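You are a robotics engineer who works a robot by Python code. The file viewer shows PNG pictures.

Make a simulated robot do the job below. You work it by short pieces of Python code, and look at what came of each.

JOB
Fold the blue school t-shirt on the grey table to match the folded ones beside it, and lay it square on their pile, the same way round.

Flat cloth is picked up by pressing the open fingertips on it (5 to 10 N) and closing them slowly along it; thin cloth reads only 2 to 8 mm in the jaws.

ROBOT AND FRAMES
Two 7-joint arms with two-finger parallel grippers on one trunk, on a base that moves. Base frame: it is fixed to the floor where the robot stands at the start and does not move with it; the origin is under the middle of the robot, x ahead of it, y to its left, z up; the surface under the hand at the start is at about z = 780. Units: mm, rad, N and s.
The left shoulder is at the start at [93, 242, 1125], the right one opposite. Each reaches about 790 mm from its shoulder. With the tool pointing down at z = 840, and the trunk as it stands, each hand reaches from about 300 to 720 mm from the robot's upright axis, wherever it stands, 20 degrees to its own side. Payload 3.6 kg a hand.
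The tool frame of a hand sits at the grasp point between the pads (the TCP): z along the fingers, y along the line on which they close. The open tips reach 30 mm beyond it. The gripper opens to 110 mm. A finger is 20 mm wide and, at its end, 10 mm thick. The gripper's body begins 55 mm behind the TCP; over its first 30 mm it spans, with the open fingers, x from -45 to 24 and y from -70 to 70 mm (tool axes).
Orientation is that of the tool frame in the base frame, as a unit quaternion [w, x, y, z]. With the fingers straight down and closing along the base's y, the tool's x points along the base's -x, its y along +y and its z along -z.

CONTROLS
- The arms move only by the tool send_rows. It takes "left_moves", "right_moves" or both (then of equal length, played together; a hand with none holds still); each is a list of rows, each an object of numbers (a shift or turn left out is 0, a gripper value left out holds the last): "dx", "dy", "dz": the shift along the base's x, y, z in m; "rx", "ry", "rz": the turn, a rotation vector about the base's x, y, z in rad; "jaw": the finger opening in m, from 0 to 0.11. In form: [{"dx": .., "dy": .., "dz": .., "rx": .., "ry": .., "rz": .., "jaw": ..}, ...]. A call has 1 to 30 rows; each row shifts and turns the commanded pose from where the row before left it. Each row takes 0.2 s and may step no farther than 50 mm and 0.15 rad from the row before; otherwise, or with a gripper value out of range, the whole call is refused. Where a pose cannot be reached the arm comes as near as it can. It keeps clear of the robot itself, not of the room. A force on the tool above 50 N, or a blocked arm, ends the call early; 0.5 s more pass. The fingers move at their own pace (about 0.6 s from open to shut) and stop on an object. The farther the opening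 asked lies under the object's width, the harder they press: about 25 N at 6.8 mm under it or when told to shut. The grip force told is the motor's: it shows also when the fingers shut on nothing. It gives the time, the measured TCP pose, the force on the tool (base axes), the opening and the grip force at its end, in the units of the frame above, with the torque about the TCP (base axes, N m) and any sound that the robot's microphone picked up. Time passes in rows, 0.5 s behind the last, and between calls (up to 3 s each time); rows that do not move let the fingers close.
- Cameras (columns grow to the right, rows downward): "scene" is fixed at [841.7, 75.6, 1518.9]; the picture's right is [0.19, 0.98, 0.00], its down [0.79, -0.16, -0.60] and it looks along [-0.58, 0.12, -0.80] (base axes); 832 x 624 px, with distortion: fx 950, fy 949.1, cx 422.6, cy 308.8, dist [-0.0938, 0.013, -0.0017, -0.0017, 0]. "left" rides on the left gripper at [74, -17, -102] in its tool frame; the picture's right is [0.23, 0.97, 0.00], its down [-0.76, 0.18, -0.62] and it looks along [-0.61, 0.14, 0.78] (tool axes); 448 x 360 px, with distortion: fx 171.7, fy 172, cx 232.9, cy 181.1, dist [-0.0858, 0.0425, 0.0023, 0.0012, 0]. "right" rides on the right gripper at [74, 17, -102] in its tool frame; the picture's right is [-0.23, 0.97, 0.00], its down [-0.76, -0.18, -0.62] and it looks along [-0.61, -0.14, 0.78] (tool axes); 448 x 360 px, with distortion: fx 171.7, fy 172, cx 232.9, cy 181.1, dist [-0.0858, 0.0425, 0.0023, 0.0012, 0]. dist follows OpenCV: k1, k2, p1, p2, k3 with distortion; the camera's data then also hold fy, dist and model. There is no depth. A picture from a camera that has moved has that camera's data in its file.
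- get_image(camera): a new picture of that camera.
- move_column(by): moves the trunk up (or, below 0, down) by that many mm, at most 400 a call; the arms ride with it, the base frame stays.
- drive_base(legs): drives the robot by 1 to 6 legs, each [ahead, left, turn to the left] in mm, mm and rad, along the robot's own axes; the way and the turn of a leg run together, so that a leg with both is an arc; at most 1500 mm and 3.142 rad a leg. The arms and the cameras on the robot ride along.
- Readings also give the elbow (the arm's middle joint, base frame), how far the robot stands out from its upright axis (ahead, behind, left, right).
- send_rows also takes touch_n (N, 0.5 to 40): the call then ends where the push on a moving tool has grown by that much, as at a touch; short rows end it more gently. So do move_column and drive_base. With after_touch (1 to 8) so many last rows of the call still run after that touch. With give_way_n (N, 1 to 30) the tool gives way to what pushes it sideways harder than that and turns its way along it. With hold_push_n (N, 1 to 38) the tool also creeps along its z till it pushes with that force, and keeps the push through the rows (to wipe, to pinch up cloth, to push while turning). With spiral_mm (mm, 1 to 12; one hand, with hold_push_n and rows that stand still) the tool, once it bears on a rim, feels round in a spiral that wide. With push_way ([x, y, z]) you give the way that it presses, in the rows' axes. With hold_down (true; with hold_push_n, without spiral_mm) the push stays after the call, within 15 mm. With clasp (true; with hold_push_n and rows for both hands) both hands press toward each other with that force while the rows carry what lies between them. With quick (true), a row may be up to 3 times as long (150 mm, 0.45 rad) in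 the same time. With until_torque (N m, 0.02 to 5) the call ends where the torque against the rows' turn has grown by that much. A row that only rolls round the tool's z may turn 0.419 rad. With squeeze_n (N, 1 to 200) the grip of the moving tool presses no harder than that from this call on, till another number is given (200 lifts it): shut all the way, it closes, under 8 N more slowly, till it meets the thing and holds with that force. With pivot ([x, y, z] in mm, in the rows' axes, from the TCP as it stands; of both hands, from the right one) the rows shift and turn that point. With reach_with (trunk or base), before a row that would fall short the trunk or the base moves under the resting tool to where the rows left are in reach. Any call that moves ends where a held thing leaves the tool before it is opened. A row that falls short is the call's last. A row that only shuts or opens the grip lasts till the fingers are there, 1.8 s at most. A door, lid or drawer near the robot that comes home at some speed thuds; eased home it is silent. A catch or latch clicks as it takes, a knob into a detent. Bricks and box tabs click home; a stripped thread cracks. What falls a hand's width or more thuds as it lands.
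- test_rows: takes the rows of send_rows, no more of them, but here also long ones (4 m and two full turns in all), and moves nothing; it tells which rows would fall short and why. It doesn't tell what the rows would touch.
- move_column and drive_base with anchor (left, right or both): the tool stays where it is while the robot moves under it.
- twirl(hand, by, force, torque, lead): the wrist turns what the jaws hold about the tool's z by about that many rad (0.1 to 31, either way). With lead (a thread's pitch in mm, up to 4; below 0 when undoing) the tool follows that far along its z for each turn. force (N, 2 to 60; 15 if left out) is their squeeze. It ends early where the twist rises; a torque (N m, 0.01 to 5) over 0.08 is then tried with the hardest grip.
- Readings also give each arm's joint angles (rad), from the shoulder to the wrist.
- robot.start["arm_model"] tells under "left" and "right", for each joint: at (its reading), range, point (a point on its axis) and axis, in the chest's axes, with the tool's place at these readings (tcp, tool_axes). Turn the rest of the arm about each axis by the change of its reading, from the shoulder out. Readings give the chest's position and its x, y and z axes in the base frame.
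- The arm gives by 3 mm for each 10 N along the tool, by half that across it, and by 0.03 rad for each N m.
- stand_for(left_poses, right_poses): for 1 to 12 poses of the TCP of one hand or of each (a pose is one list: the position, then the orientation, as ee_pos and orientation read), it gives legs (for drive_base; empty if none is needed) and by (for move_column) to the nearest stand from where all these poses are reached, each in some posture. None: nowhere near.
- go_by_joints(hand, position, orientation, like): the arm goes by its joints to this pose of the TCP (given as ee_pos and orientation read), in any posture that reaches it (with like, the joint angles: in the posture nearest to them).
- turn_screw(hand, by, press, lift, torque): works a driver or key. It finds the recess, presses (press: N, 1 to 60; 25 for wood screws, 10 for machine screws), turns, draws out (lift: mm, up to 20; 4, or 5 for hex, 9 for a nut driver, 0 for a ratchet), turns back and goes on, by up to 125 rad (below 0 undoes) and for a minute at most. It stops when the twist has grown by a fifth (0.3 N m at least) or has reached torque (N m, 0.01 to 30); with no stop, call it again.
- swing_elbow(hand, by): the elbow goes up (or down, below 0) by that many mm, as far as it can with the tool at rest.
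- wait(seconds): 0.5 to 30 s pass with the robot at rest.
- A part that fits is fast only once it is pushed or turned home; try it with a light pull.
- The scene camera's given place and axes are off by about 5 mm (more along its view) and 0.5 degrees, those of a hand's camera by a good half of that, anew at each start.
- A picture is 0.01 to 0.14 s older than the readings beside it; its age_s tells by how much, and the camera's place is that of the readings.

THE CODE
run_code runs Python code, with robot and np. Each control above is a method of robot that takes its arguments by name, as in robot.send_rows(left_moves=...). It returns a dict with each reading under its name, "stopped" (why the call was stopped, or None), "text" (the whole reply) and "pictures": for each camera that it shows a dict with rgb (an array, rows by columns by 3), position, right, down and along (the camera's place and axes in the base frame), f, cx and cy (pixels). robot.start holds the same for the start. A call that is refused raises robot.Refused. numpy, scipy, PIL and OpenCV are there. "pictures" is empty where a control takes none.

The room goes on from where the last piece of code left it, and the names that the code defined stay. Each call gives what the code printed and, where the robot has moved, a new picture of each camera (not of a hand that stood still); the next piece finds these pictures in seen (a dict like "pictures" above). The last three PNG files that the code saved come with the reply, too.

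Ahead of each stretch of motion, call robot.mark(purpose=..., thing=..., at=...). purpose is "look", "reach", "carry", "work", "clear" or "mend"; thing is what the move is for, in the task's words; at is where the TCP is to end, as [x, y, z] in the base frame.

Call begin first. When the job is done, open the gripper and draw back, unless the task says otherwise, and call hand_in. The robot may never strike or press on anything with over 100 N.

Request:
begin()

```text
The code runs in /workdir/runs/start0.
time_s: 0.0
left_ee_pos: [334.2, 378.2, 1040.7]
left_orientation: [0.004, -0.002, 1.0, 0.0]
left_force: [0.0, 0.0, 0.0]
left_torque: [0.0, 0.0, 0.0]
left_gripper_width: 110.2
left_grasp_force: 0.0
left_joint angles: [0.922, 1.546, -0.288, 2.316, 2.779, -2.423, 1.731]
left_elbow: [125.1, 552.8, 1132.1]
right_ee_pos: [410.2, -9.4, 1090.0]
right_orientation: [0.002, -0.001, 1.0, -0.004]
right_force: [0.0, 0.0, 0.0]
right_torque: [0.0, 0.0, 0.0]
right_gripper_width: 110.2
right_grasp_force: 0.2
right_joint angles: [2.25, 0.262, -1.59, 1.784, -1.733, 1.93, -2.25]
right_elbow: [367.9, -294.1, 1266.0]
trunk travel left (down, up): [-242.0, 521.0]
robot x, y, heading: [1.8, -1.7, -0.004]
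stands out: [470.0, 270.0, 620.0, 350.0]
chest position: [73.9, 0.1, 1129.0]
chest axes: [[0.9789, 0.0, -0.2045], [0.0, 1.0, -0.0002], [0.2045, 0.0002, 0.9789]]
at 0 s; pictures: scene, right, left
```

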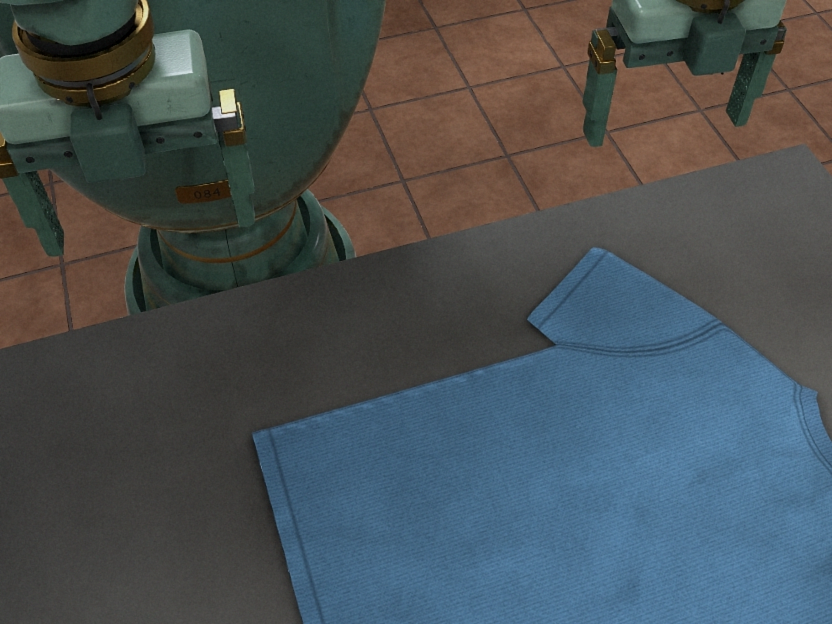

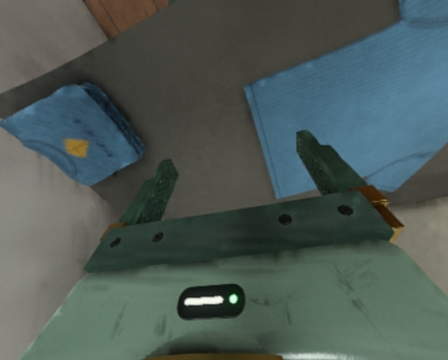

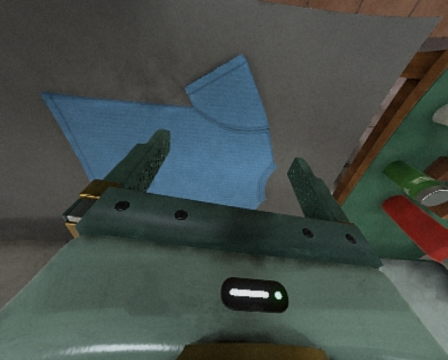

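```python
import cv2, numpy as np
from PIL import Image, ImageDraw
print(robot.start.keys())
P0=robot.start['pictures']
for k,v in P0.items():
    print(k,{a:(b if a!='rgb' else b.shape) for a,b in v.items()})
print(robot.start['text'])
print(robot.start['arm_model'])
```

```text
dict_keys(['stopped', 'text', 'time_s', 'left_ee_pos', 'left_orientation', 'left_force', 'left_torque', 'left_gripper_width', 'left_grasp_force', 'left_joint angles', 'left_elbow', 'right_ee_pos', 'right_orientation', 'right_force', 'right_torque', 'right_gripper_width', 'right_grasp_force', 'right_joint angles', 'right_elbow', 'trunk travel left (down, up)', 'robot x, y, heading', 'stands out', 'chest position', 'chest axes', 'pictures', 'arm_model'])
scene {'position': array([ 841.7,   75.6, 1518.9]), 'right': array([0.1942, 0.981 , 0.    ]), 'down': array([ 0.7878, -0.1559, -0.5959]), 'along': array([-0.5845,  0.1157, -0.8031]), 'f': 950.0, 'cx': 422.6, 'cy': 308.8, 'fy': 949.1, 'dist': array([-0.0938,  0.013 , -0.0017, -0.0017,  0.    ]), 'model': 'radial', 'age_s': 0.068, 'rgb': (624, 832, 3)}
right {'position': array([ 336.3,    8.6, 1191.9]), 'right': array([ 0.2263,  0.974 , -0.0071]), 'down': array([ 0.7584, -0.1716,  0.6287]), 'along': array([ 0.6112, -0.1477, -0.7776]), 'f': 171.7, 'cx': 232.9, 'cy': 181.1, 'fy': 172.0, 'dist': array([-0.0858,  0.0425,  0.0023,  0.0012,  0.    ]), 'model': 'radial', 'age_s': 0.051, 'rgb': (360, 448, 3)}
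left {'position': array([ 260.2,  360.2, 1142.8]), 'right': array([-2.294e-01,  9.733e-01, -8.000e-04]), 'down': array([0.7558, 0.1786, 0.63  ]), 'along': array([ 0.6134,  0.1439, -0.7766]), 'f': 171.7, 'cx': 232.9, 'cy': 181.1, 'fy': 172.0, 'dist': array([-0.0858,  0.0425,  0.0023,  0.0012,  0.    ]), 'model': 'radial', 'age_s': 0.041, 'rgb': (360, 448, 3)}
time_s: 0.0
left_ee_pos: [334.2, 378.2, 1040.7]
left_orientation: [0.004, -0.002, 1.0, 0.0]
left_force: [0.0, 0.0, 0.0]
left_torque: [0.0, 0.0, 0.0]
left_gripper_width: 110.2
left_grasp_force: 0.0
left_joint angles: [0.922, 1.546, -0.288, 2.316, 2.779, -2.423, 1.731]
left_elbow: [125.1, 552.8, 1132.1]
right_ee_pos: [410.2, -9.4, 1090.0]
right_orientation: [0.002, -0.001, 1.0, -0.004]
right_force: [0.0, 0.0, 0.0]
right_torque: [0.0, 0.0, 0.0]
right_gripper_width: 110.2
right_grasp_force: 0.2
right_joint angles: [2.25, 0.262, -1.59, 1.784, -1.733, 1.93, -2.25]
right_elbow: [367.9, -294.1, 1266.0]
trunk travel left (down, up): [-242.0, 521.0]
robot x, y, heading: [1.8, -1.7, -0.004]
stands out: [470.0, 270.0, 620.0, 350.0]
chest position: [73.9, 0.1, 1129.0]
chest axes: [[0.9789, 0.0, -0.2045], [0.0, 1.0, -0.0002], [0.2045, 0.0002, 0.9789]]
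{'left': {'at': [0.92171, 1.54636, -0.28728, 2.3164, 2.77787, -2.42217, 1.73172], 'range': [[-1.15192, 2.96706], [-0.40143, 2.56563], [-2.56563, 2.56563], [0.03491, 2.51327], [-2.86234, 2.86234], [-2.86234, 2.86234], [-3.00197, 3.00197]], 'point': [[19.4, 173.5, 0.2], [19.4, 241.5, 0.2], [21.2, 335.1, -1.2], [48.9, 553.2, 13.0], [118.6, 511.5, 65.5], [231.8, 377.7, 152.7], [243.5, 377.7, 99.0]], 'axis': [[0.0, -1.0, -0.0002], [0.6041, -0.0001, 0.7969], [-0.0195, -0.9997, 0.0146], [0.5929, -0.0233, -0.8049], [-0.5783, 0.6833, -0.4457], [-0.9417, 0.1358, 0.3078], [-0.2119, -0.0011, 0.9773]], 'slides': [False, False, False, False, False, False, False], 'tcp': [272.1, 377.9, -32.9], 'tool_axes': [[-0.9773, -0.0028, -0.2119], [-0.003, 1.0, 0.0005], [0.2119, 0.0011, -0.9773]]}, 'right': {'at': [2.24973, 0.26162, -1.58965, 1.78442, -1.73224, 1.93086, -2.24921], 'range': [[-1.15192, 2.96706], [-0.40143, 2.56563], [-2.56563, 2.56563], [0.03491, 2.51327], [-2.86234, 2.86234], [-2.86234, 2.86234], [-3.00197, 3.00197]], 'point': [[19.4, -173.9, 0.1], [19.4, -241.9, 0.1], [89.7, -266.1, 56.9], [260.1, -294.5, 193.8], [287.3, -203.8, 213.5], [296.9, -8.3, 216.6], [308.4, -8.7, 162.8]], 'axis': [[0.0, -1.0, -0.0002], [0.6283, 0.0002, -0.778], [0.7515, -0.2587, 0.6069], [-0.6244, 0.0181, 0.7809], [0.0489, 0.9987, 0.016], [-0.5549, 0.5382, -0.6344], [0.2085, -0.0086, -0.978]], 'slides': [False, False, False, False, False, False, False], 'tcp': [336.5, -9.9, 30.8], 'tool_axes': [[-0.978, -0.0015, -0.2085], [0.0004, 1.0, -0.0087], [0.2085, -0.0086, -0.978]]}}
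at 0 s; pictures: none, as the robot has not moved
```

```python
def KD(c):
    K=np.array([[c['f'],0,c['cx']],[0,c.get('fy',c['f']),c['cy']],[0,0,1.]])
    return K,np.array(c.get('dist',np.zeros(5)),float)
def Rc(c): return np.array([c['right'],c['down'],c['along']],float)
def proj(c,P):
    P=np.asarray(P,float).reshape(-1,3)
    q=(P-c['position'])@Rc(c).T
    K,d=KD(c)
    z=np.maximum(q[:,2],1e-6)
    x=q[:,0]/z;y=q[:,1]/z
    r2=x*x+y*y
    f=1+d[0]*r2+d[1]*r2*r2+d[4]*r2**3
    xd=x*f+2*d[2]*x*y+d[3]*(r2+2*x*x); yd=y*f+d[2]*(r2+2*y*y)+2*d[3]*x*y
    uv=np.c_[K[0,0]*xd+K[0,2],K[1,1]*yd+K[1,2]]
    uv[q[:,2]<=1]=-1e4
    return uv
def ray(c,uv):
    K,d=KD(c)
    n=cv2.undistortPointsIter(np.array(uv,float).reshape(-1,1,2),K,d,None,None,(cv2.TERM_CRITERIA_COUNT|cv2.TERM_CRITERIA_EPS,100,1e-9)).reshape(-1,2)
    r=np.c_[n,np.ones(len(n))]@Rc(c)
    return r/np.linalg.norm(r,axis=1,keepdims=True)
def bp(c,uv,z=780):
    r=ray(c,uv); t=(z-c['position'][2])/r[:,2]
    return c['position']+r*t[:,None]
def top(c,z=780,xr=(200,1000),yr=(-700,700),s=1.0,grid=100):
    # image: up = +x, left = +y
    xs=np.arange(xr[1],xr[0],-1/s); ys=np.arange(yr[1],yr[0],-1/s)
    X,Y=np.meshgrid(xs,ys,indexing='ij')
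    uv=proj(c,np.c_[X.ravel(),Y.ravel(),np.full(X.size,z)]).astype(np.float32)
    im=cv2.remap(np.ascontiguousarray(c['rgb']),uv[:,0].reshape(X.shape),uv[:,1].reshape(X.shape),cv2.INTER_CUBIC)
    if grid:
        ov=im.copy()
        for x in range(int(np.ceil(xr[0]/grid)*grid),xr[1]+1,grid):
            r=int((xr[1]-x)*s); cv2.line(ov,(0,r),(ov.shape[1],r),(255,255,0),1)
        for y in range(int(np.ceil(yr[0]/grid)*grid),yr[1]+1,grid):
            r=int((yr[1]-y)*s); cv2.line(ov,(r,0),(r,ov.shape[0]),(255,255,0),1)
        im=cv2.addWeighted(ov,0.3,im,0.7,0)
        for x in range(int(np.ceil(xr[0]/grid)*grid),xr[1]+1,grid):
            r=int((xr[1]-x)*s); cv2.putText(im,str(x),(2,r-2),0,0.4,(255,255,0),1)
        for y in range(int(np.ceil(yr[0]/grid)*grid),yr[1]+1,grid):
            r=int((yr[1]-y)*s); cv2.putText(im,str(y),(r+2,12),0,0.4,(255,255,0),1)
    return im
def save(im,n): Image.fromarray(im).save(n)
def up(c,k=3,box=None):
    im=c['rgb']
    if box: im=im[box[1]:box[3],box[0]:box[2]]
    return cv2.resize(im,None,fx=k,fy=k,interpolation=cv2.INTER_CUBIC)
save(top(P0['scene'],s=0.9),'a.png')
save(top(P0['right'],s=0.9),'b.png')
save(up(P0['right'],6,(0,60,170,210)),'c.png')
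```

```text
at 0 s; pictures: a.png, b.png, c.png
```

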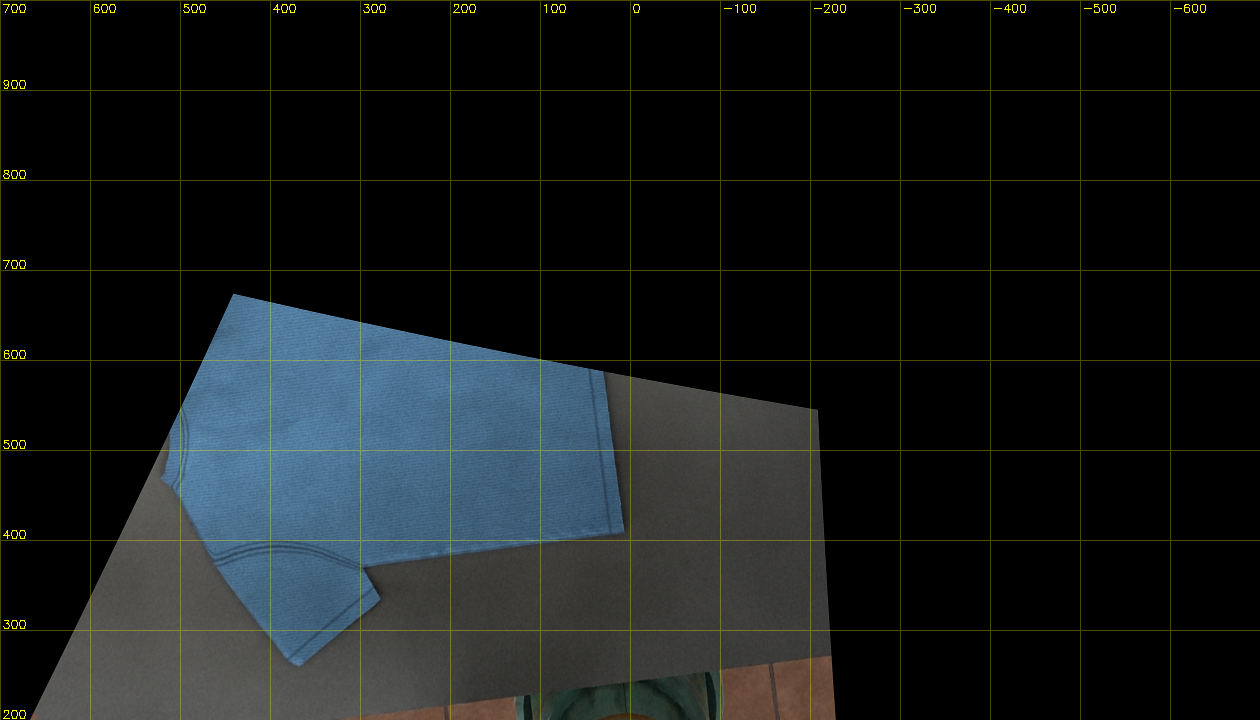

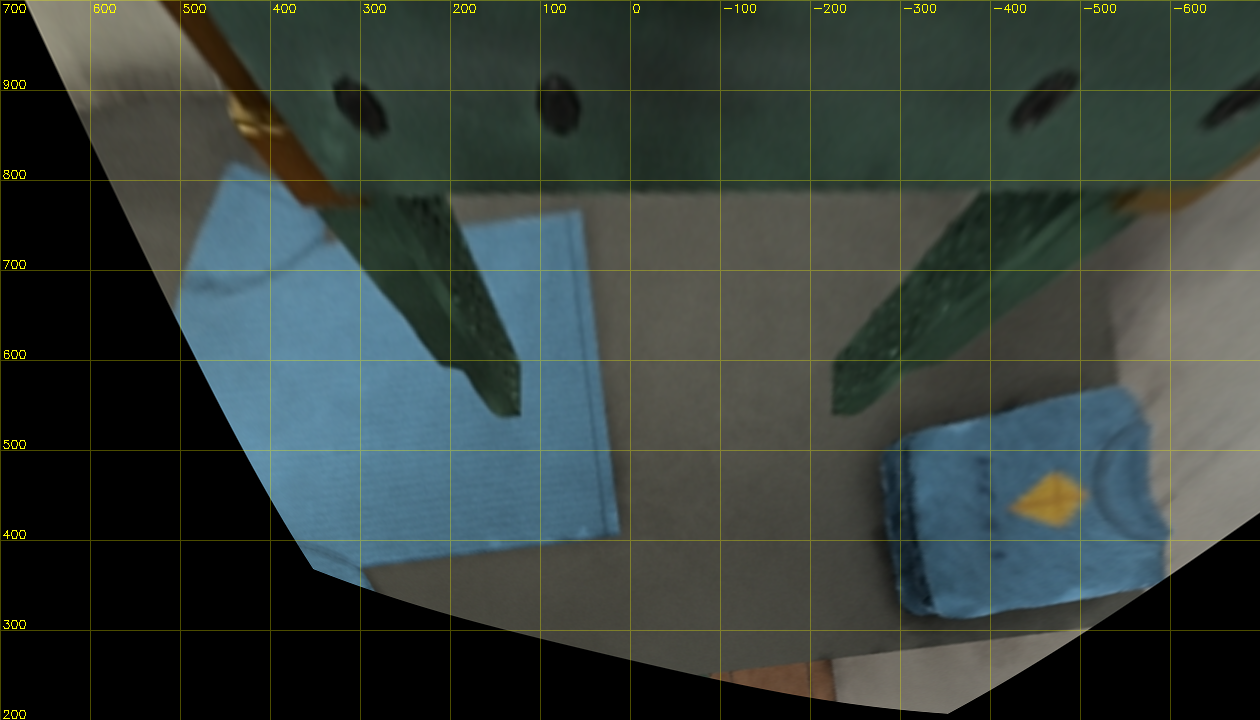

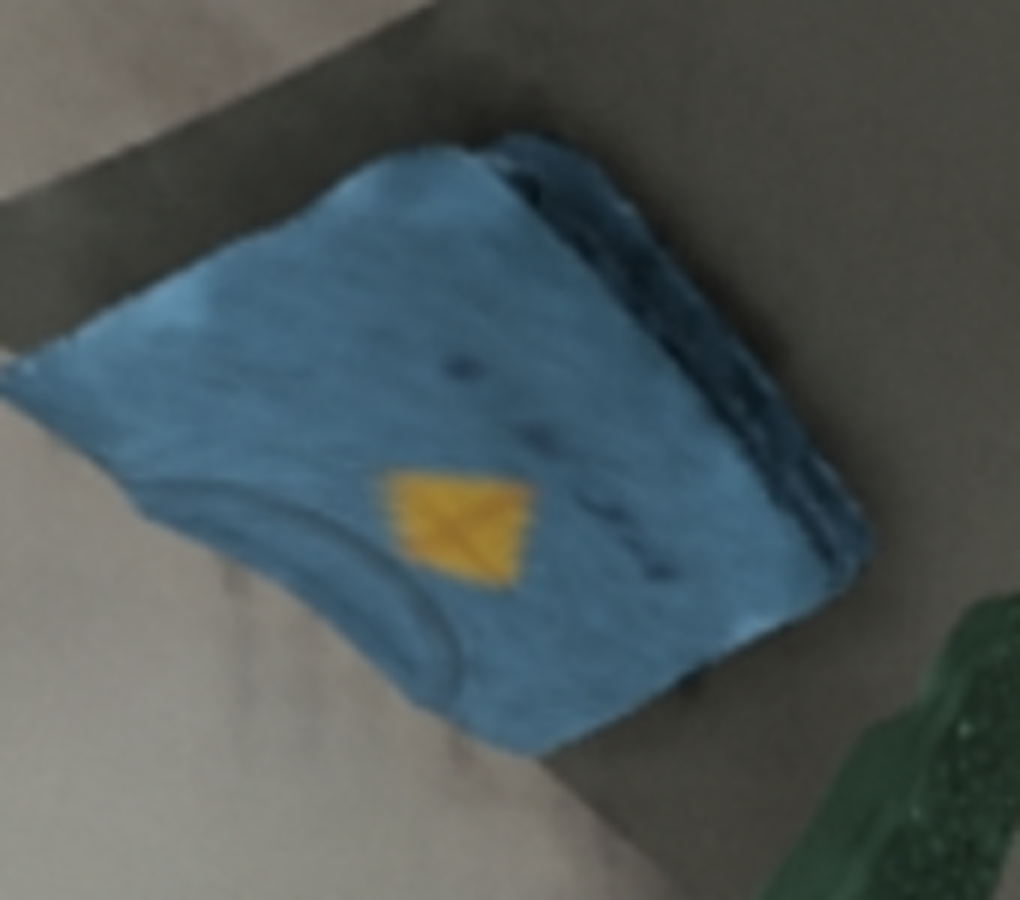

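```python
save(top(P0['left'],s=0.9,yr=(-400,1000),xr=(100,1000)),'a.png')
save(up(P0['right'],3),'b.png')
save(up(P0['left'],3),'c.png')
```

```text
at 0 s; pictures: a.png, b.png, c.png
```

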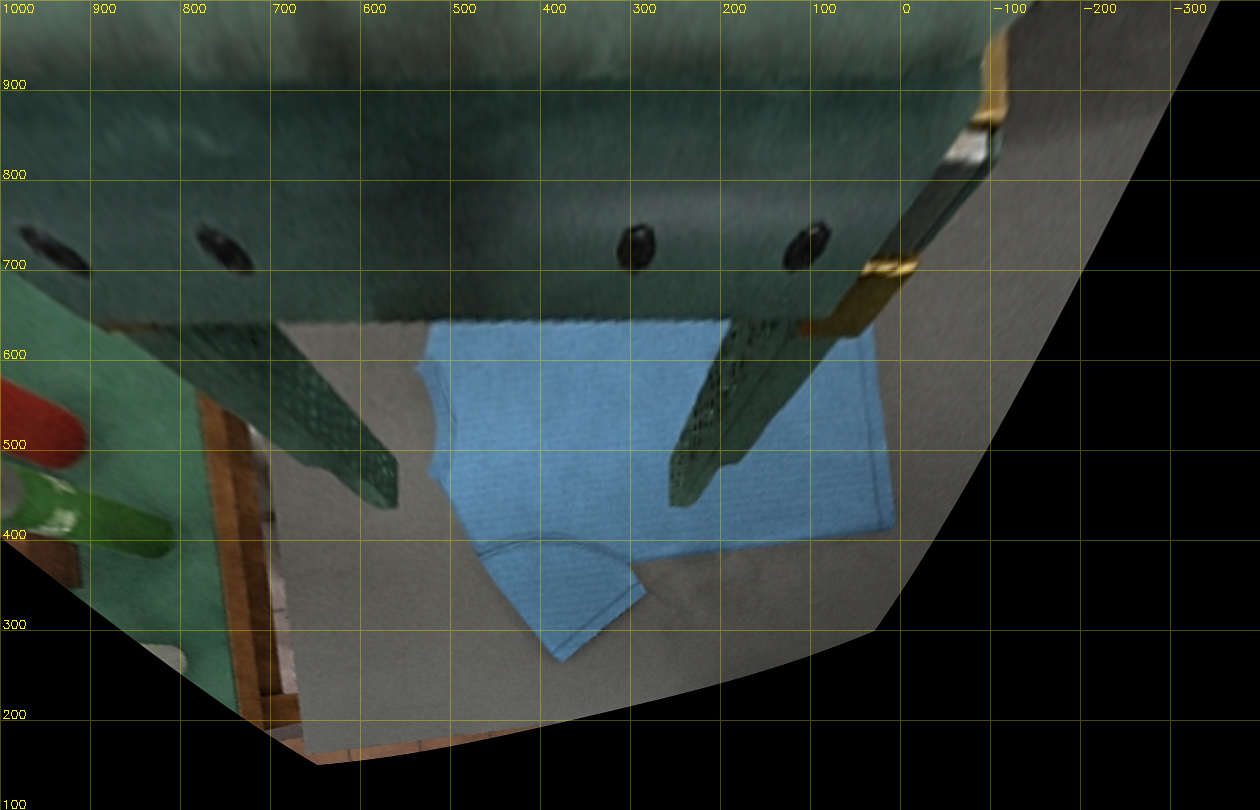

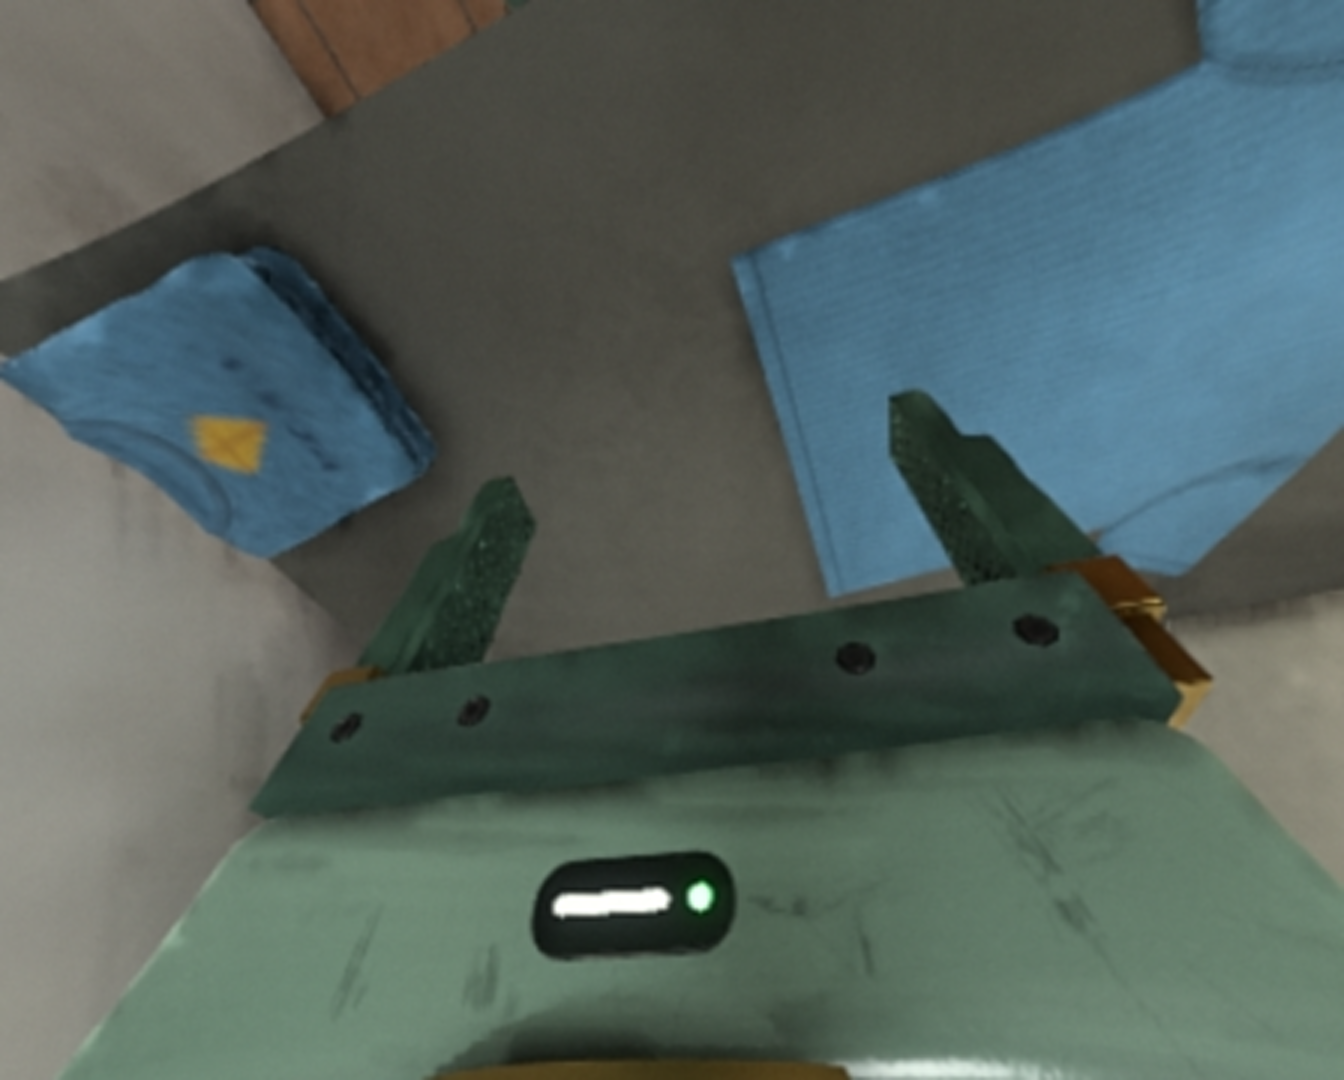

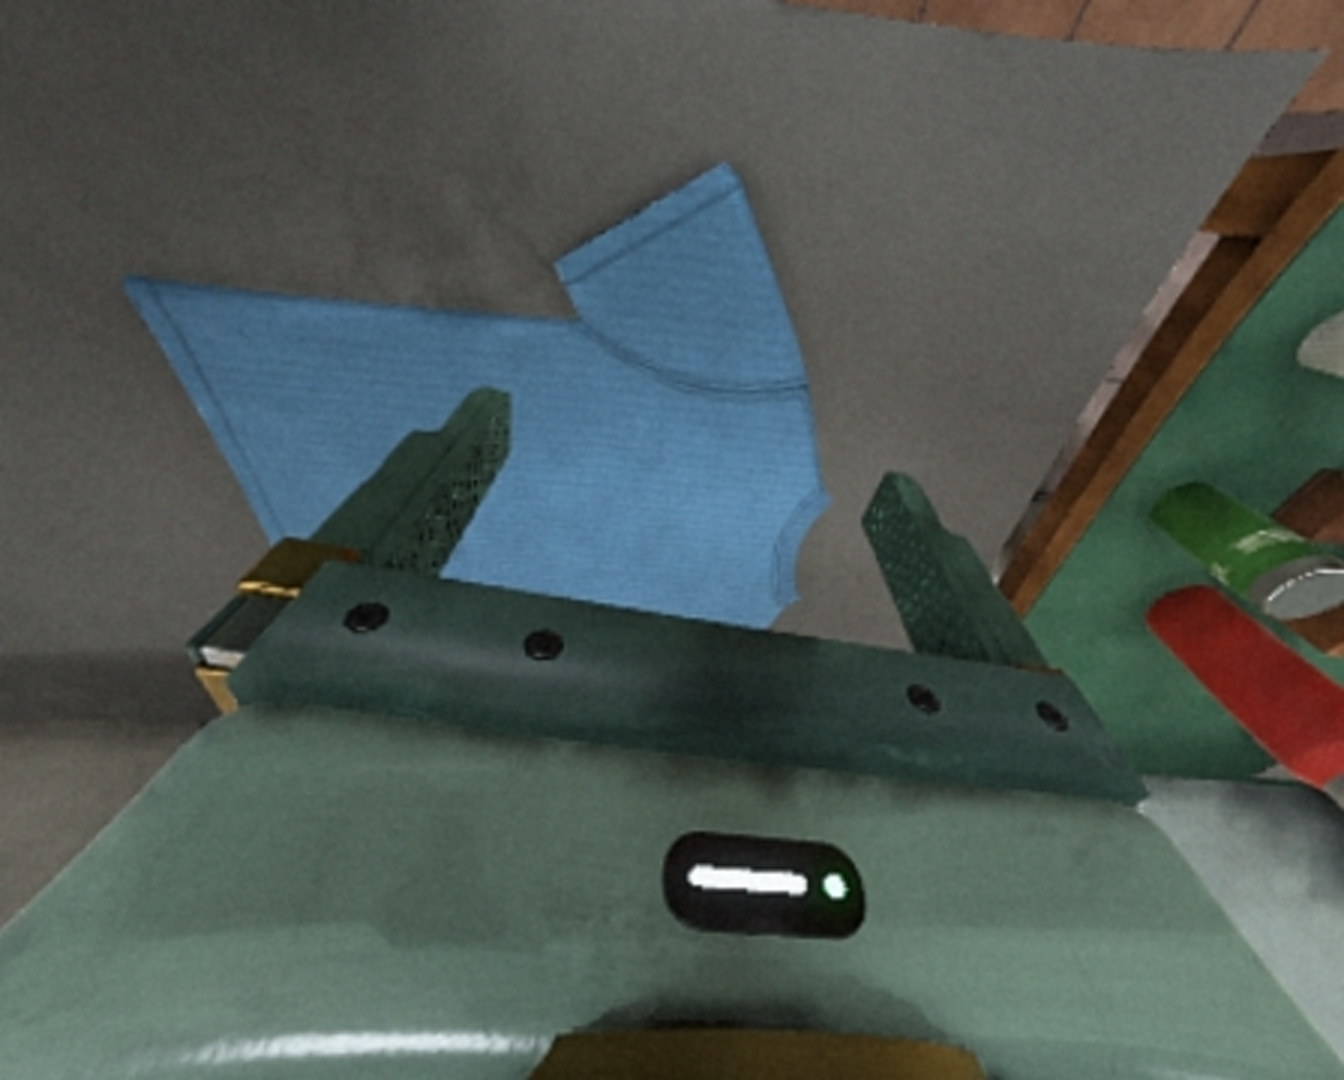

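```python
S,Rr,L=P0['scene'],P0['right'],P0['left']
pts={'hem_near':(252.5,433.5),'armpit':(555,345),'cuff_low':(527,320),'cuff_top':(596,247),'cuff_top2':(606,250),'shoulder':(726,325),'neck':(817,391),'hem_mid':(303,623),'tab1':(0,349),'tab2':(805,143.5)}
for k,v in pts.items(): print(k,bp(S,[v],783 if not k.startswith('tab') else 780).round(1))
ptsR={'hem_near':(733,260),'hem_far':(832,597),'armpit_near':(1203,60),'armpit_far':(1093,535),'cufftop_far':(1183,574),'sh_far':(1310,458),'t1':(0,283),'t2':(530,0),'tr1':(272,562),'tr2':(365,650),'tfar':(1170,622),'tfar2':(1343,592)}
for k,v in ptsR.items(): print('R',k,bp(Rr,[(np.array(v)+.5)/3-.5],783 if not k.startswith('t') else 780).round(1))
ptsL={'hem_near':(123,277),'armpit':(580,320),'cuff_low':(554,265),'cuff_top':(726,161),'shoulder':(807,383),'neck1':(831,497),'neck2':(799,599),'tcorner':(1327,50),'tl':(1000,570)}
for k,v in ptsL.items(): print('L',k,bp(L,[(np.array(v)+.5)/3-.5],783 if not k.startswith('t') else 780).round(1))
for z in (780,810,820,830,840):
    c=np.array([(470,150),(845,585),(530,757),(-10,380)])/6+np.array([0,60])
    q=bp(Rr,c,z); print(z,q[:,:2].round(0).tolist(),[round(np.linalg.norm(q[i]-q[(i+1)%4])) for i in range(4)])
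# trunk front
for uv in [(215,230),(230,262),(235,290)]:
    print(uv,[bp(S,[uv],z)[0].round(0).tolist() for z in (800,700,600,500)])
save(up(S,4,(230,380,460,600)),'a.png')
save(up(S,3,(500,230,832,500)),'b.png')
```

```text
hem_near [[411.6   7.8 783. ]]
armpit [[372.  295.5 783. ]]
cuff_low [[338.7 277.1 783. ]]
cuff_top [[263.6 370.  783. ]]
cuff_top2 [[269.4 378.8 783. ]]
shoulder [[382.1 464.5 783. ]]
neck [[469.9 520.4 783. ]]
hem_mid [[588.6  30.5 783. ]]
tab1 [[ 272.9 -222.9  780. ]]
tab2 [[159.1 654.2 780. ]]
R hem_near [[407.2  13.6 783. ]]
R hem_far [[763.7  57.8 783. ]]
R armpit_near [[368.9 297.3 783. ]]
R armpit_far [[734.4 330.1 783. ]]
R cufftop_far [[815.  442.4 783. ]]
R sh_far [[679.9 496.7 783. ]]
R t1 [[ 304.9 -514.6  780. ]]
R t2 [[250.4 -74.  780. ]]
R tr1 [[ 578.2 -540.   780. ]]
R tr2 [[ 734.3 -530.9  780. ]]
R tfar [[901.9 458.8 780. ]]
R tfar2 [[883.3 618.3 780. ]]
L hem_near [[412.4  11.7 783. ]]
L armpit [[373.1 303.3 783. ]]
L cuff_low [[342.3 283.5 783. ]]
L cuff_top [[264.6 376.3 783. ]]
L shoulder [[380.2 468.  783. ]]
L neck1 [[469.1 522.6 783. ]]
L neck2 [[589.3 538.1 783. ]]
L tcorner [[162.5 659.5 780. ]]
L tl [[510.6 717.2 780. ]]
780 [[319.0, -341.0], [517.0, -306.0], [574.0, -544.0], [353.0, -590.0]] [202, 244, 225, 252]
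810 [[320.0, -315.0], [504.0, -283.0], [556.0, -504.0], [352.0, -547.0]] [187, 226, 209, 234]
820 [[320.0, -307.0], [500.0, -276.0], [551.0, -490.0], [351.0, -532.0]] [182, 221, 203, 228]
830 [[321.0, -298.0], [495.0, -268.0], [545.0, -477.0], [351.0, -518.0]] [177, 215, 198, 221]
840 [[321.0, -290.0], [491.0, -260.0], [539.0, -464.0], [351.0, -503.0]] [172, 209, 192, 215]
(215, 230) [[181.0, -7.0, 800.0], [89.0, -18.0, 700.0], [-3.0, -30.0, 600.0], [-95.0, -41.0, 500.0]]
(230, 262) [[226.0, 5.0, 800.0], [140.0, -5.0, 700.0], [54.0, -15.0, 600.0], [-31.0, -25.0, 500.0]]
(235, 290) [[262.0, 7.0, 800.0], [181.0, -2.0, 700.0], [100.0, -12.0, 600.0], [19.0, -22.0, 500.0]]
at 0 s; pictures: a.png, b.png
```

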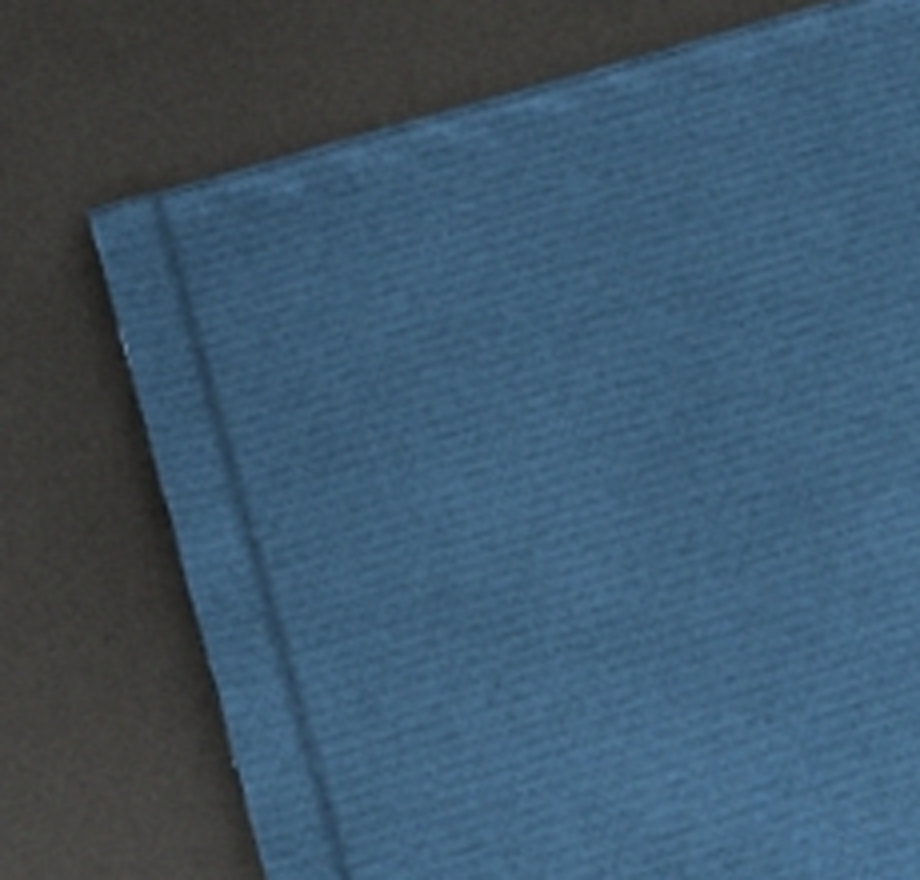

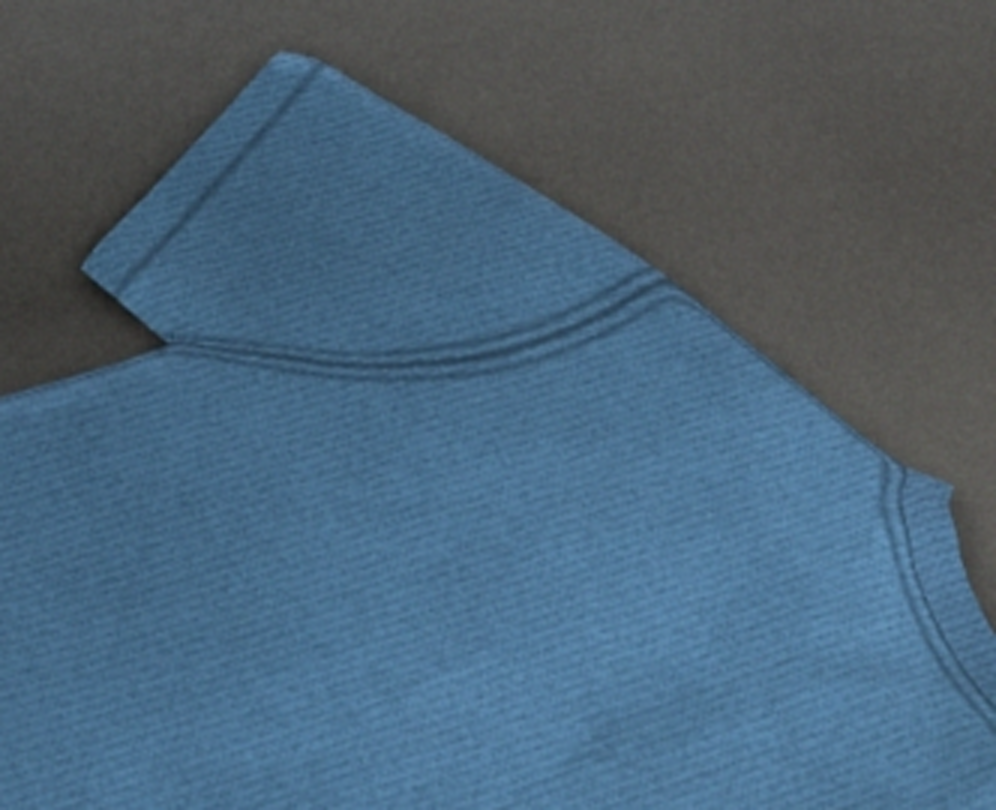

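```python
from scipy.spatial.transform import Rotation as Rot, Slerp
TH=np.radians(7.2)
V=np.array([np.cos(TH),np.sin(TH),0]); U=np.array([-np.sin(TH),np.cos(TH),0]); Z=np.array([0,0,1.])
O=np.array([588.5,31.5,0])
def W(a,b,z): return O+a*V+b*U+z*Z
def AB(p): 
    p=np.asarray(p,float); d=p-O
    return np.stack([d@V,d@U,p[...,2]],-1)
R0=Rot.from_matrix(np.diag([-1,1,-1.]))
def ori(yaw=0,ta=0,tb=0):
    # yaw (deg) from the shirt frame; ta: hand leans toward +a (far); tb: hand leans toward +b (collar)
    return Rot.from_rotvec(U*np.radians(ta)-V*np.radians(tb))*Rot.from_rotvec(Z*(TH+np.radians(yaw)))*R0
def q_of(R): x=R.as_quat(); return [x[3],x[0],x[1],x[2]]
def R_of(q): return Rot.from_quat([q[1],q[2],q[3],q[0]])
def pose(p,R): return [float(x) for x in p]+[float(x) for x in q_of(R)]
for k,v in pts.items(): print(k,AB(bp(S,[v],783)).round(1))
for k,v in ptsR.items(): print('R',k,AB(bp(Rr,[(np.array(v)+.5)/3-.5],783)).round(1))
for k,v in ptsL.items(): print('L',k,AB(bp(L,[(np.array(v)+.5)/3-.5],783)).round(1))
print('robot',AB([1.8,-1.7,0]))
for yl,yr in [(-90,90),(90,-90),(0,0)]:
    for name,lp,rp in [('near',[pose(W(-245,370,810),ori(yl)),pose(W(50,370,830),ori(yl,30))],[pose(W(-150,15,810),ori(yr)),pose(W(-30,15,830),ori(yr,30))]),
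                   ('far',[pose(W(245,370,810),ori(yl)),pose(W(-50,370,830),ori(yl,-30))],[pose(W(150,15,810),ori(yr)),pose(W(30,15,830),ori(yr,-30))])]:
        r=robot.stand_for(left_poses=lp,right_poses=rp); print(yl,yr,name,r if r is None else r.get('text'))
```

```text
hem_near [[-178.5   -1.3  783. ]]
armpit [[-181.7  289.1  783. ]]
cuff_low [[-217.1  275.   783. ]]
cuff_top [[-279.9  376.6  783. ]]
cuff_top2 [[-273.1  384.6  783. ]]
shoulder [[-150.5  455.4  783. ]]
neck [[-56.4 499.9 783. ]]
hem_mid [[  0.  -1. 783.]]
tab1 [[-342.5 -211.9  783. ]]
tab2 [[-345.5  668.9  783. ]]
R hem_near [[-182.1    4.9  783. ]]
R hem_far [[177.1   4.2 783. ]]
R armpit_near [[-184.6  291.2  783. ]]
R armpit_far [[182.2 278.  783. ]]
R cufftop_far [[276.2 379.2 783. ]]
R sh_far [[149. 450. 783.]]
R t1 [[-349.1 -502.5  783. ]]
R t2 [[-348.   -61.8  783. ]]
R tr1 [[ -83.1 -561.6  783. ]]
R tr2 [[  71.8 -571.9  783. ]]
R tfar [[359.9 381.9 783. ]]
R tfar2 [[361.5 541.3 783. ]]
L hem_near [[-177.2    2.5  783. ]]
L armpit [[-179.6  296.7  783. ]]
L cuff_low [[-212.6  280.9  783. ]]
L cuff_top [[-278.1  382.6  783. ]]
L shoulder [[-152.   459.1  783. ]]
L neck1 [[-56.9 502.2 783. ]]
L neck2 [[ 64.3 502.5 783. ]]
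L tcorner [[-343.5  673.9  783. ]]
L tl [[  6.2 687.4 783. ]]
robot [-586.23475862   40.59480005    0.        ]
-90 90 near legs: [[150.0, -75.0, 0.0]]
by: 0.0
-90 90 far legs: None
by: None
90 -90 near legs: [[150.0, -75.0, 0.0]]
by: 0.0
90 -90 far legs: None
by: None
0 0 near legs: [[150.0, -75.0, 0.0]]
by: 0.0
0 0 far legs: None
by: None
at 0 s; pictures: scene
```

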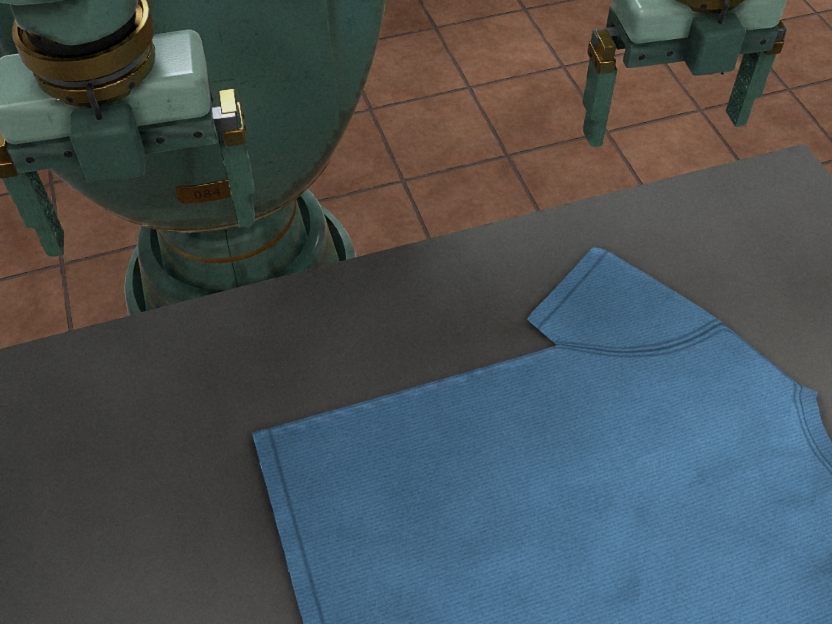

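```python
st=robot.start
def row_to(p0,R0_,p1,R1):
    d=(np.asarray(p1)-np.asarray(p0))/1000; r=(R1*R0_.inv()).as_rotvec()
    return dict(dx=d[0],dy=d[1],dz=d[2],rx=r[0],ry=r[1],rz=r[2])
pl=np.array(st['left_ee_pos']); Rl=R_of(st['left_orientation'])
for x in (660,700,740,780,830):
    r=robot.test_rows(left_moves=[row_to(pl,Rl,[x,200,810],ori(-7.2))]); print(x,r['text'])
for x in (700,740,780,830):
    r=robot.stand_for(left_poses=[pose([x,200,810],ori(-7.2))]); print(x,r['text'])
```

```text
660 every row is in reach
700 left hand would fall short: row 1 (row 1: the arm is stretched; short by 20.0 mm and 0.0 rad; the last pose is in reach with the trunk moved by -150.0 mm; with reach_with the robot looks for a place from which the rows are in reach)
740 left hand would fall short: row 1 (row 1: the arm is stretched; short by 63.0 mm and 0.0 rad; the last pose is in reach with the trunk moved by -150.0 mm; with reach_with the robot looks for a place from which the rows are in reach)
780 left hand would fall short: row 1 (row 1: the arm is stretched; short by 106.0 mm and 0.0 rad; the last pose is in reach with the trunk moved by -200.0 mm; with reach_with the robot looks for a place from which the rows are in reach)
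830 left hand would fall short: row 1 (row 1: the arm is stretched; short by 158.0 mm and 0.0 rad; no clear posture reaches the last pose from here; it does with the base 200.0 mm ahead and 0.0 to the left; with reach_with the robot looks for a place from which the rows are in reach)
700 legs: [[150.0, 0.0, 0.0]]
by: 0.0
740 legs: [[150.0, 0.0, 0.0], [0.0, 0.0, -0.262]]
by: 0.0
780 legs: [[150.0, 0.0, 0.0], [0.0, 0.0, -0.262]]
by: 0.0
830 legs: [[150.0, -75.0, 0.0], [0.0, 0.0, -0.524]]
by: 0.0
at 0 s; pictures: scene
```

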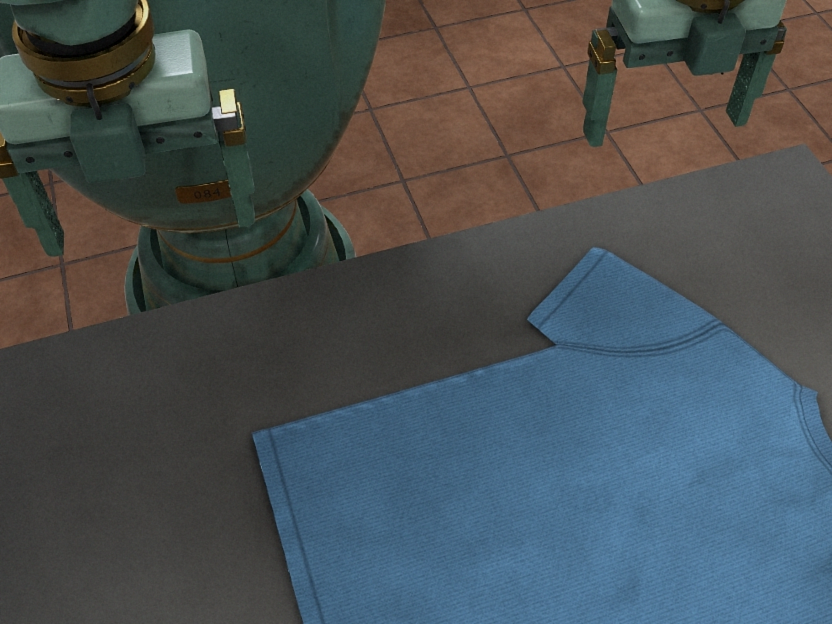

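```python
from scipy.interpolate import CubicSpline, PchipInterpolator
last=robot.start
def cur(h): return np.array(last[h+'_ee_pos'],float),R_of(last[h+'_orientation'])
def show(r,full=False):
    global last
    last=r
    print('t',r.get('time_s'),'stopped:',r.get('stopped'))
    for h in ('left','right'):
        if h+'_ee_pos' in r:
            print(' ',h,'xyz',r[h+'_ee_pos'],'ab',AB(r[h+'_ee_pos'])[:2].round(1),'F',r[h+'_force'],'T',r[h+'_torque'],'w',r[h+'_gripper_width'],'g',r[h+'_grasp_force'],'elb',r[h+'_elbow'])
    if full: print(r['text'])
def dense(wps,n=400):
    # wps: list of (p,R,jaw); smooth curve through them
    P=np.array([w[0] for w in wps],float); Rs=Rot.concatenate([w[1] for w in wps]); J=np.array([w[2] for w in wps],float)
    seg=[max(np.linalg.norm(P[i+1]-P[i]),333*(Rs[i+1]*Rs[i].inv()).magnitude(),1.0) for i in range(len(P)-1)]
    s=np.r_[0,np.cumsum(seg)]
    return s,PchipInterpolator(s,P),Slerp(s,Rs),PchipInterpolator(s,J)
def ease(n,k=2.0):
    t=(np.arange(n)+.5); v=np.minimum(1,np.minimum(t,n-t)/k) if k>0 else np.ones(n)
    return np.r_[0,np.cumsum(v)]/v.sum()
def rows_of(Ps,Rs,Js=None):
    out=[]
    for i in range(1,len(Ps)):
        r=row_to(Ps[i-1],Rs[i-1],Ps[i],Rs[i])
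        if Js is not None: r['jaw']=float(np.clip(Js[i]/1000,0,0.11))
        out.append({k:float(v) for k,v in r.items()})
    return out
def path(h,wps,n,jaw0=None,k=2.0,usejaw=True):
    p,R=cur(h); j=last[h+'_gripper_width'] if jaw0 is None else jaw0
    s,fp,fr,fj=dense([(p,R,min(j,110))]+wps)
    t=np.clip(ease(n,k)*s[-1],0,s[-1])
    return rows_of(fp(t),fr(t),fj(t) if usejaw else None)
def lim(rows):
    return round(max(np.linalg.norm([r.get('dx',0),r.get('dy',0),r.get('dz',0)]) for r in rows)*1000,1),round(max(np.linalg.norm([r.get('rx',0),r.get('ry',0),r.get('rz',0)]) for r in rows),3)
def vcam(h,p,R):
    c0=P0[h]; p0=np.array(robot.start[h+'_ee_pos']); Rq=R_of(robot.start[h+'_orientation'])
    D=R*Rq.inv(); c=dict(c0); c['position']=np.asarray(p)+D.apply(c0['position']-p0)
    for k in ('right','down','along'): c[k]=D.apply(c0[k])
    return c
pile0=np.array([[320,-300,780],[500,-276,780],[551,-500,780],[351,-535,780],[320,-307,820],[500,-276,820],[551,-500,820],[351,-535,820]],float)
ims=[]
for p,yaw in [((440,-200,1010),-7),((440,-230,1000),-7),((440,-230,1000),10),((460,-260,980),0)]:
    c=vcam('right',p,ori(yaw)); im=P0['right']['rgb'].copy(); uv=proj(c,pile0)
    for k in (0,4): cv2.polylines(im,[uv[k:k+4].astype(np.int32)],True,(255,255*(k>0),0),1)
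    ims.append(im)
save(np.vstack([np.hstack(ims[:2]),np.hstack(ims[2:])]),'a.png')
```

```text
at 0 s; pictures: a.png
```

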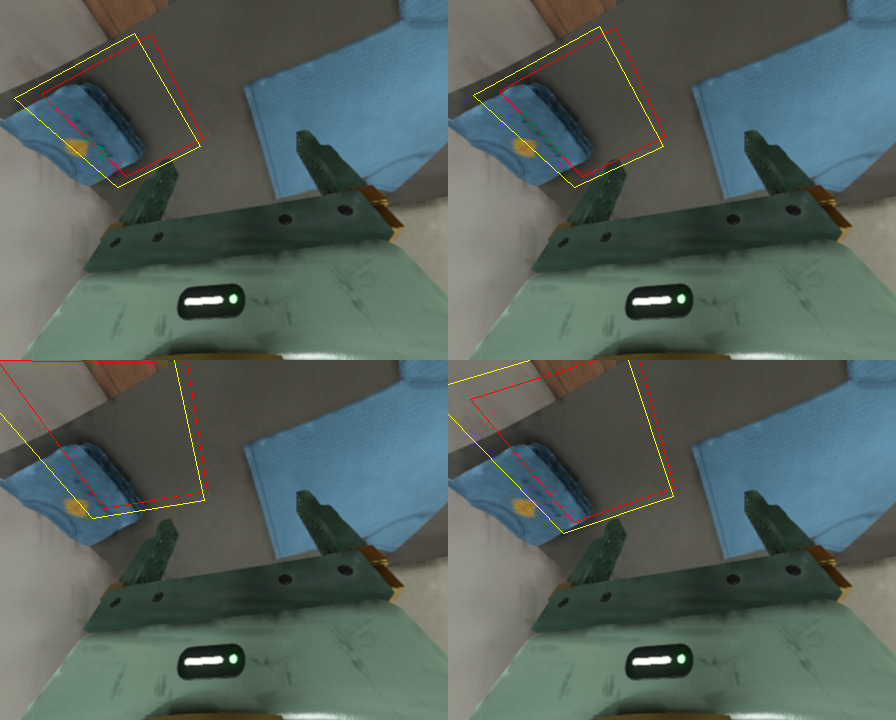

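```python
base_t=W(-586,215,0); shift=base_t-np.array([1.8,-1.7,0]); print(shift)
def chain(h,wps):
    p,R=cur(h); return rows_of([p]+[w[0] for w in wps],[R]+[w[1] for w in wps])
for yl,yr in [(-90,90),(90,-90)]:
    lw=[(W(-245,370,960)-shift,ori(yl/2)),(W(-245,370,900)-shift,ori(yl)),(W(-245,370,810)-shift,ori(yl)),(W(-95,370,950)-shift,ori(yl,20)),(W(80,370,830)-shift,ori(yl,40))]
    rw=[(np.array([440,-215,1000.]),ori(-7)),(W(-150,15,900)-shift,ori(yr)),(W(-150,15,810)-shift,ori(yr)),(W(-95,15,870)-shift,ori(yr,20)),(W(0,15,830)-shift,ori(yr,40))]
    print(yl,yr,robot.test_rows(left_moves=chain('left',lw),right_moves=chain('right',rw))['text'])
```

```text
[-21.62586019 173.05938591   0.        ]
-90 90 left hand would fall short: row 1, 2, 5 (row 1: joint 4 at its end (1 is at the shoulder); short by 81.0 mm and 0.279 rad; the last pose is in reach with the trunk moved by -200.0 mm; with reach_with the robot looks for a place from which the rows are in reach)
right hand would fall short: row 2, 3, 4, 5 (row 2: joint 7 at its end (1 is at the shoulder); short by 77.0 mm and 1.065 rad; the last pose is in reach with the trunk moved by -150.0 mm; with reach_with the robot looks for a place from which the rows are in reach)
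90 -90 left hand would fall short: row 1, 2, 3, 4, 5 (row 1: joint 4 at its end (1 is at the shoulder); short by 77.0 mm and 0.349 rad; the last pose is in reach with the trunk moved by -200.0 mm; with reach_with the robot looks for a place from which the rows are in reach)
right hand would fall short: row 5 (row 5: the arm is stretched; short by 41.0 mm and 0.14 rad; the last pose is in reach with the trunk moved by -150.0 mm; with reach_with the robot looks for a place from which the rows are in reach)
at 0 s; pictures: scene
```

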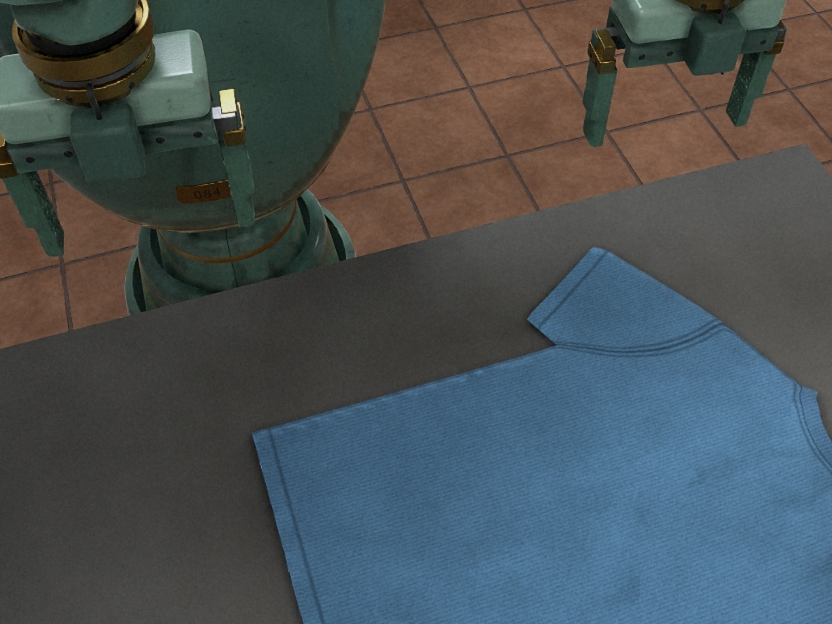

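```python
lw=[(W(-235,390,930),ori(-50)),(W(-243,370,860),ori(-90)),(W(-243,370,810),ori(-90)),(W(-258,370,810),ori(-90)),(W(-230,370,890),ori(-90,5)),(W(-110,370,950),ori(-90,15)),(W(20,370,830),ori(-90,30))]
rw=[(np.array([440,-200,1000.]),ori(-10)),(W(-148,14,860),ori(-90)),(W(-148,14,810),ori(-90)),(W(-163,14,810),ori(-90)),(W(-155,14,845),ori(-90,5)),(W(-110,14,870),ori(-90,15)),(W(-50,14,830),ori(-90,25))]
print(robot.test_rows(left_moves=chain('left',lw),right_moves=chain('right',rw))['text'])
```

```text
right hand would fall short: row 7 (row 7: joint 2 at its end (1 is at the shoulder); short by 6.0 mm and 0.017 rad; the last pose is in reach with the trunk moved by -150.0 mm; with reach_with the robot looks for a place from which the rows are in reach)
at 0 s; pictures: scene
```

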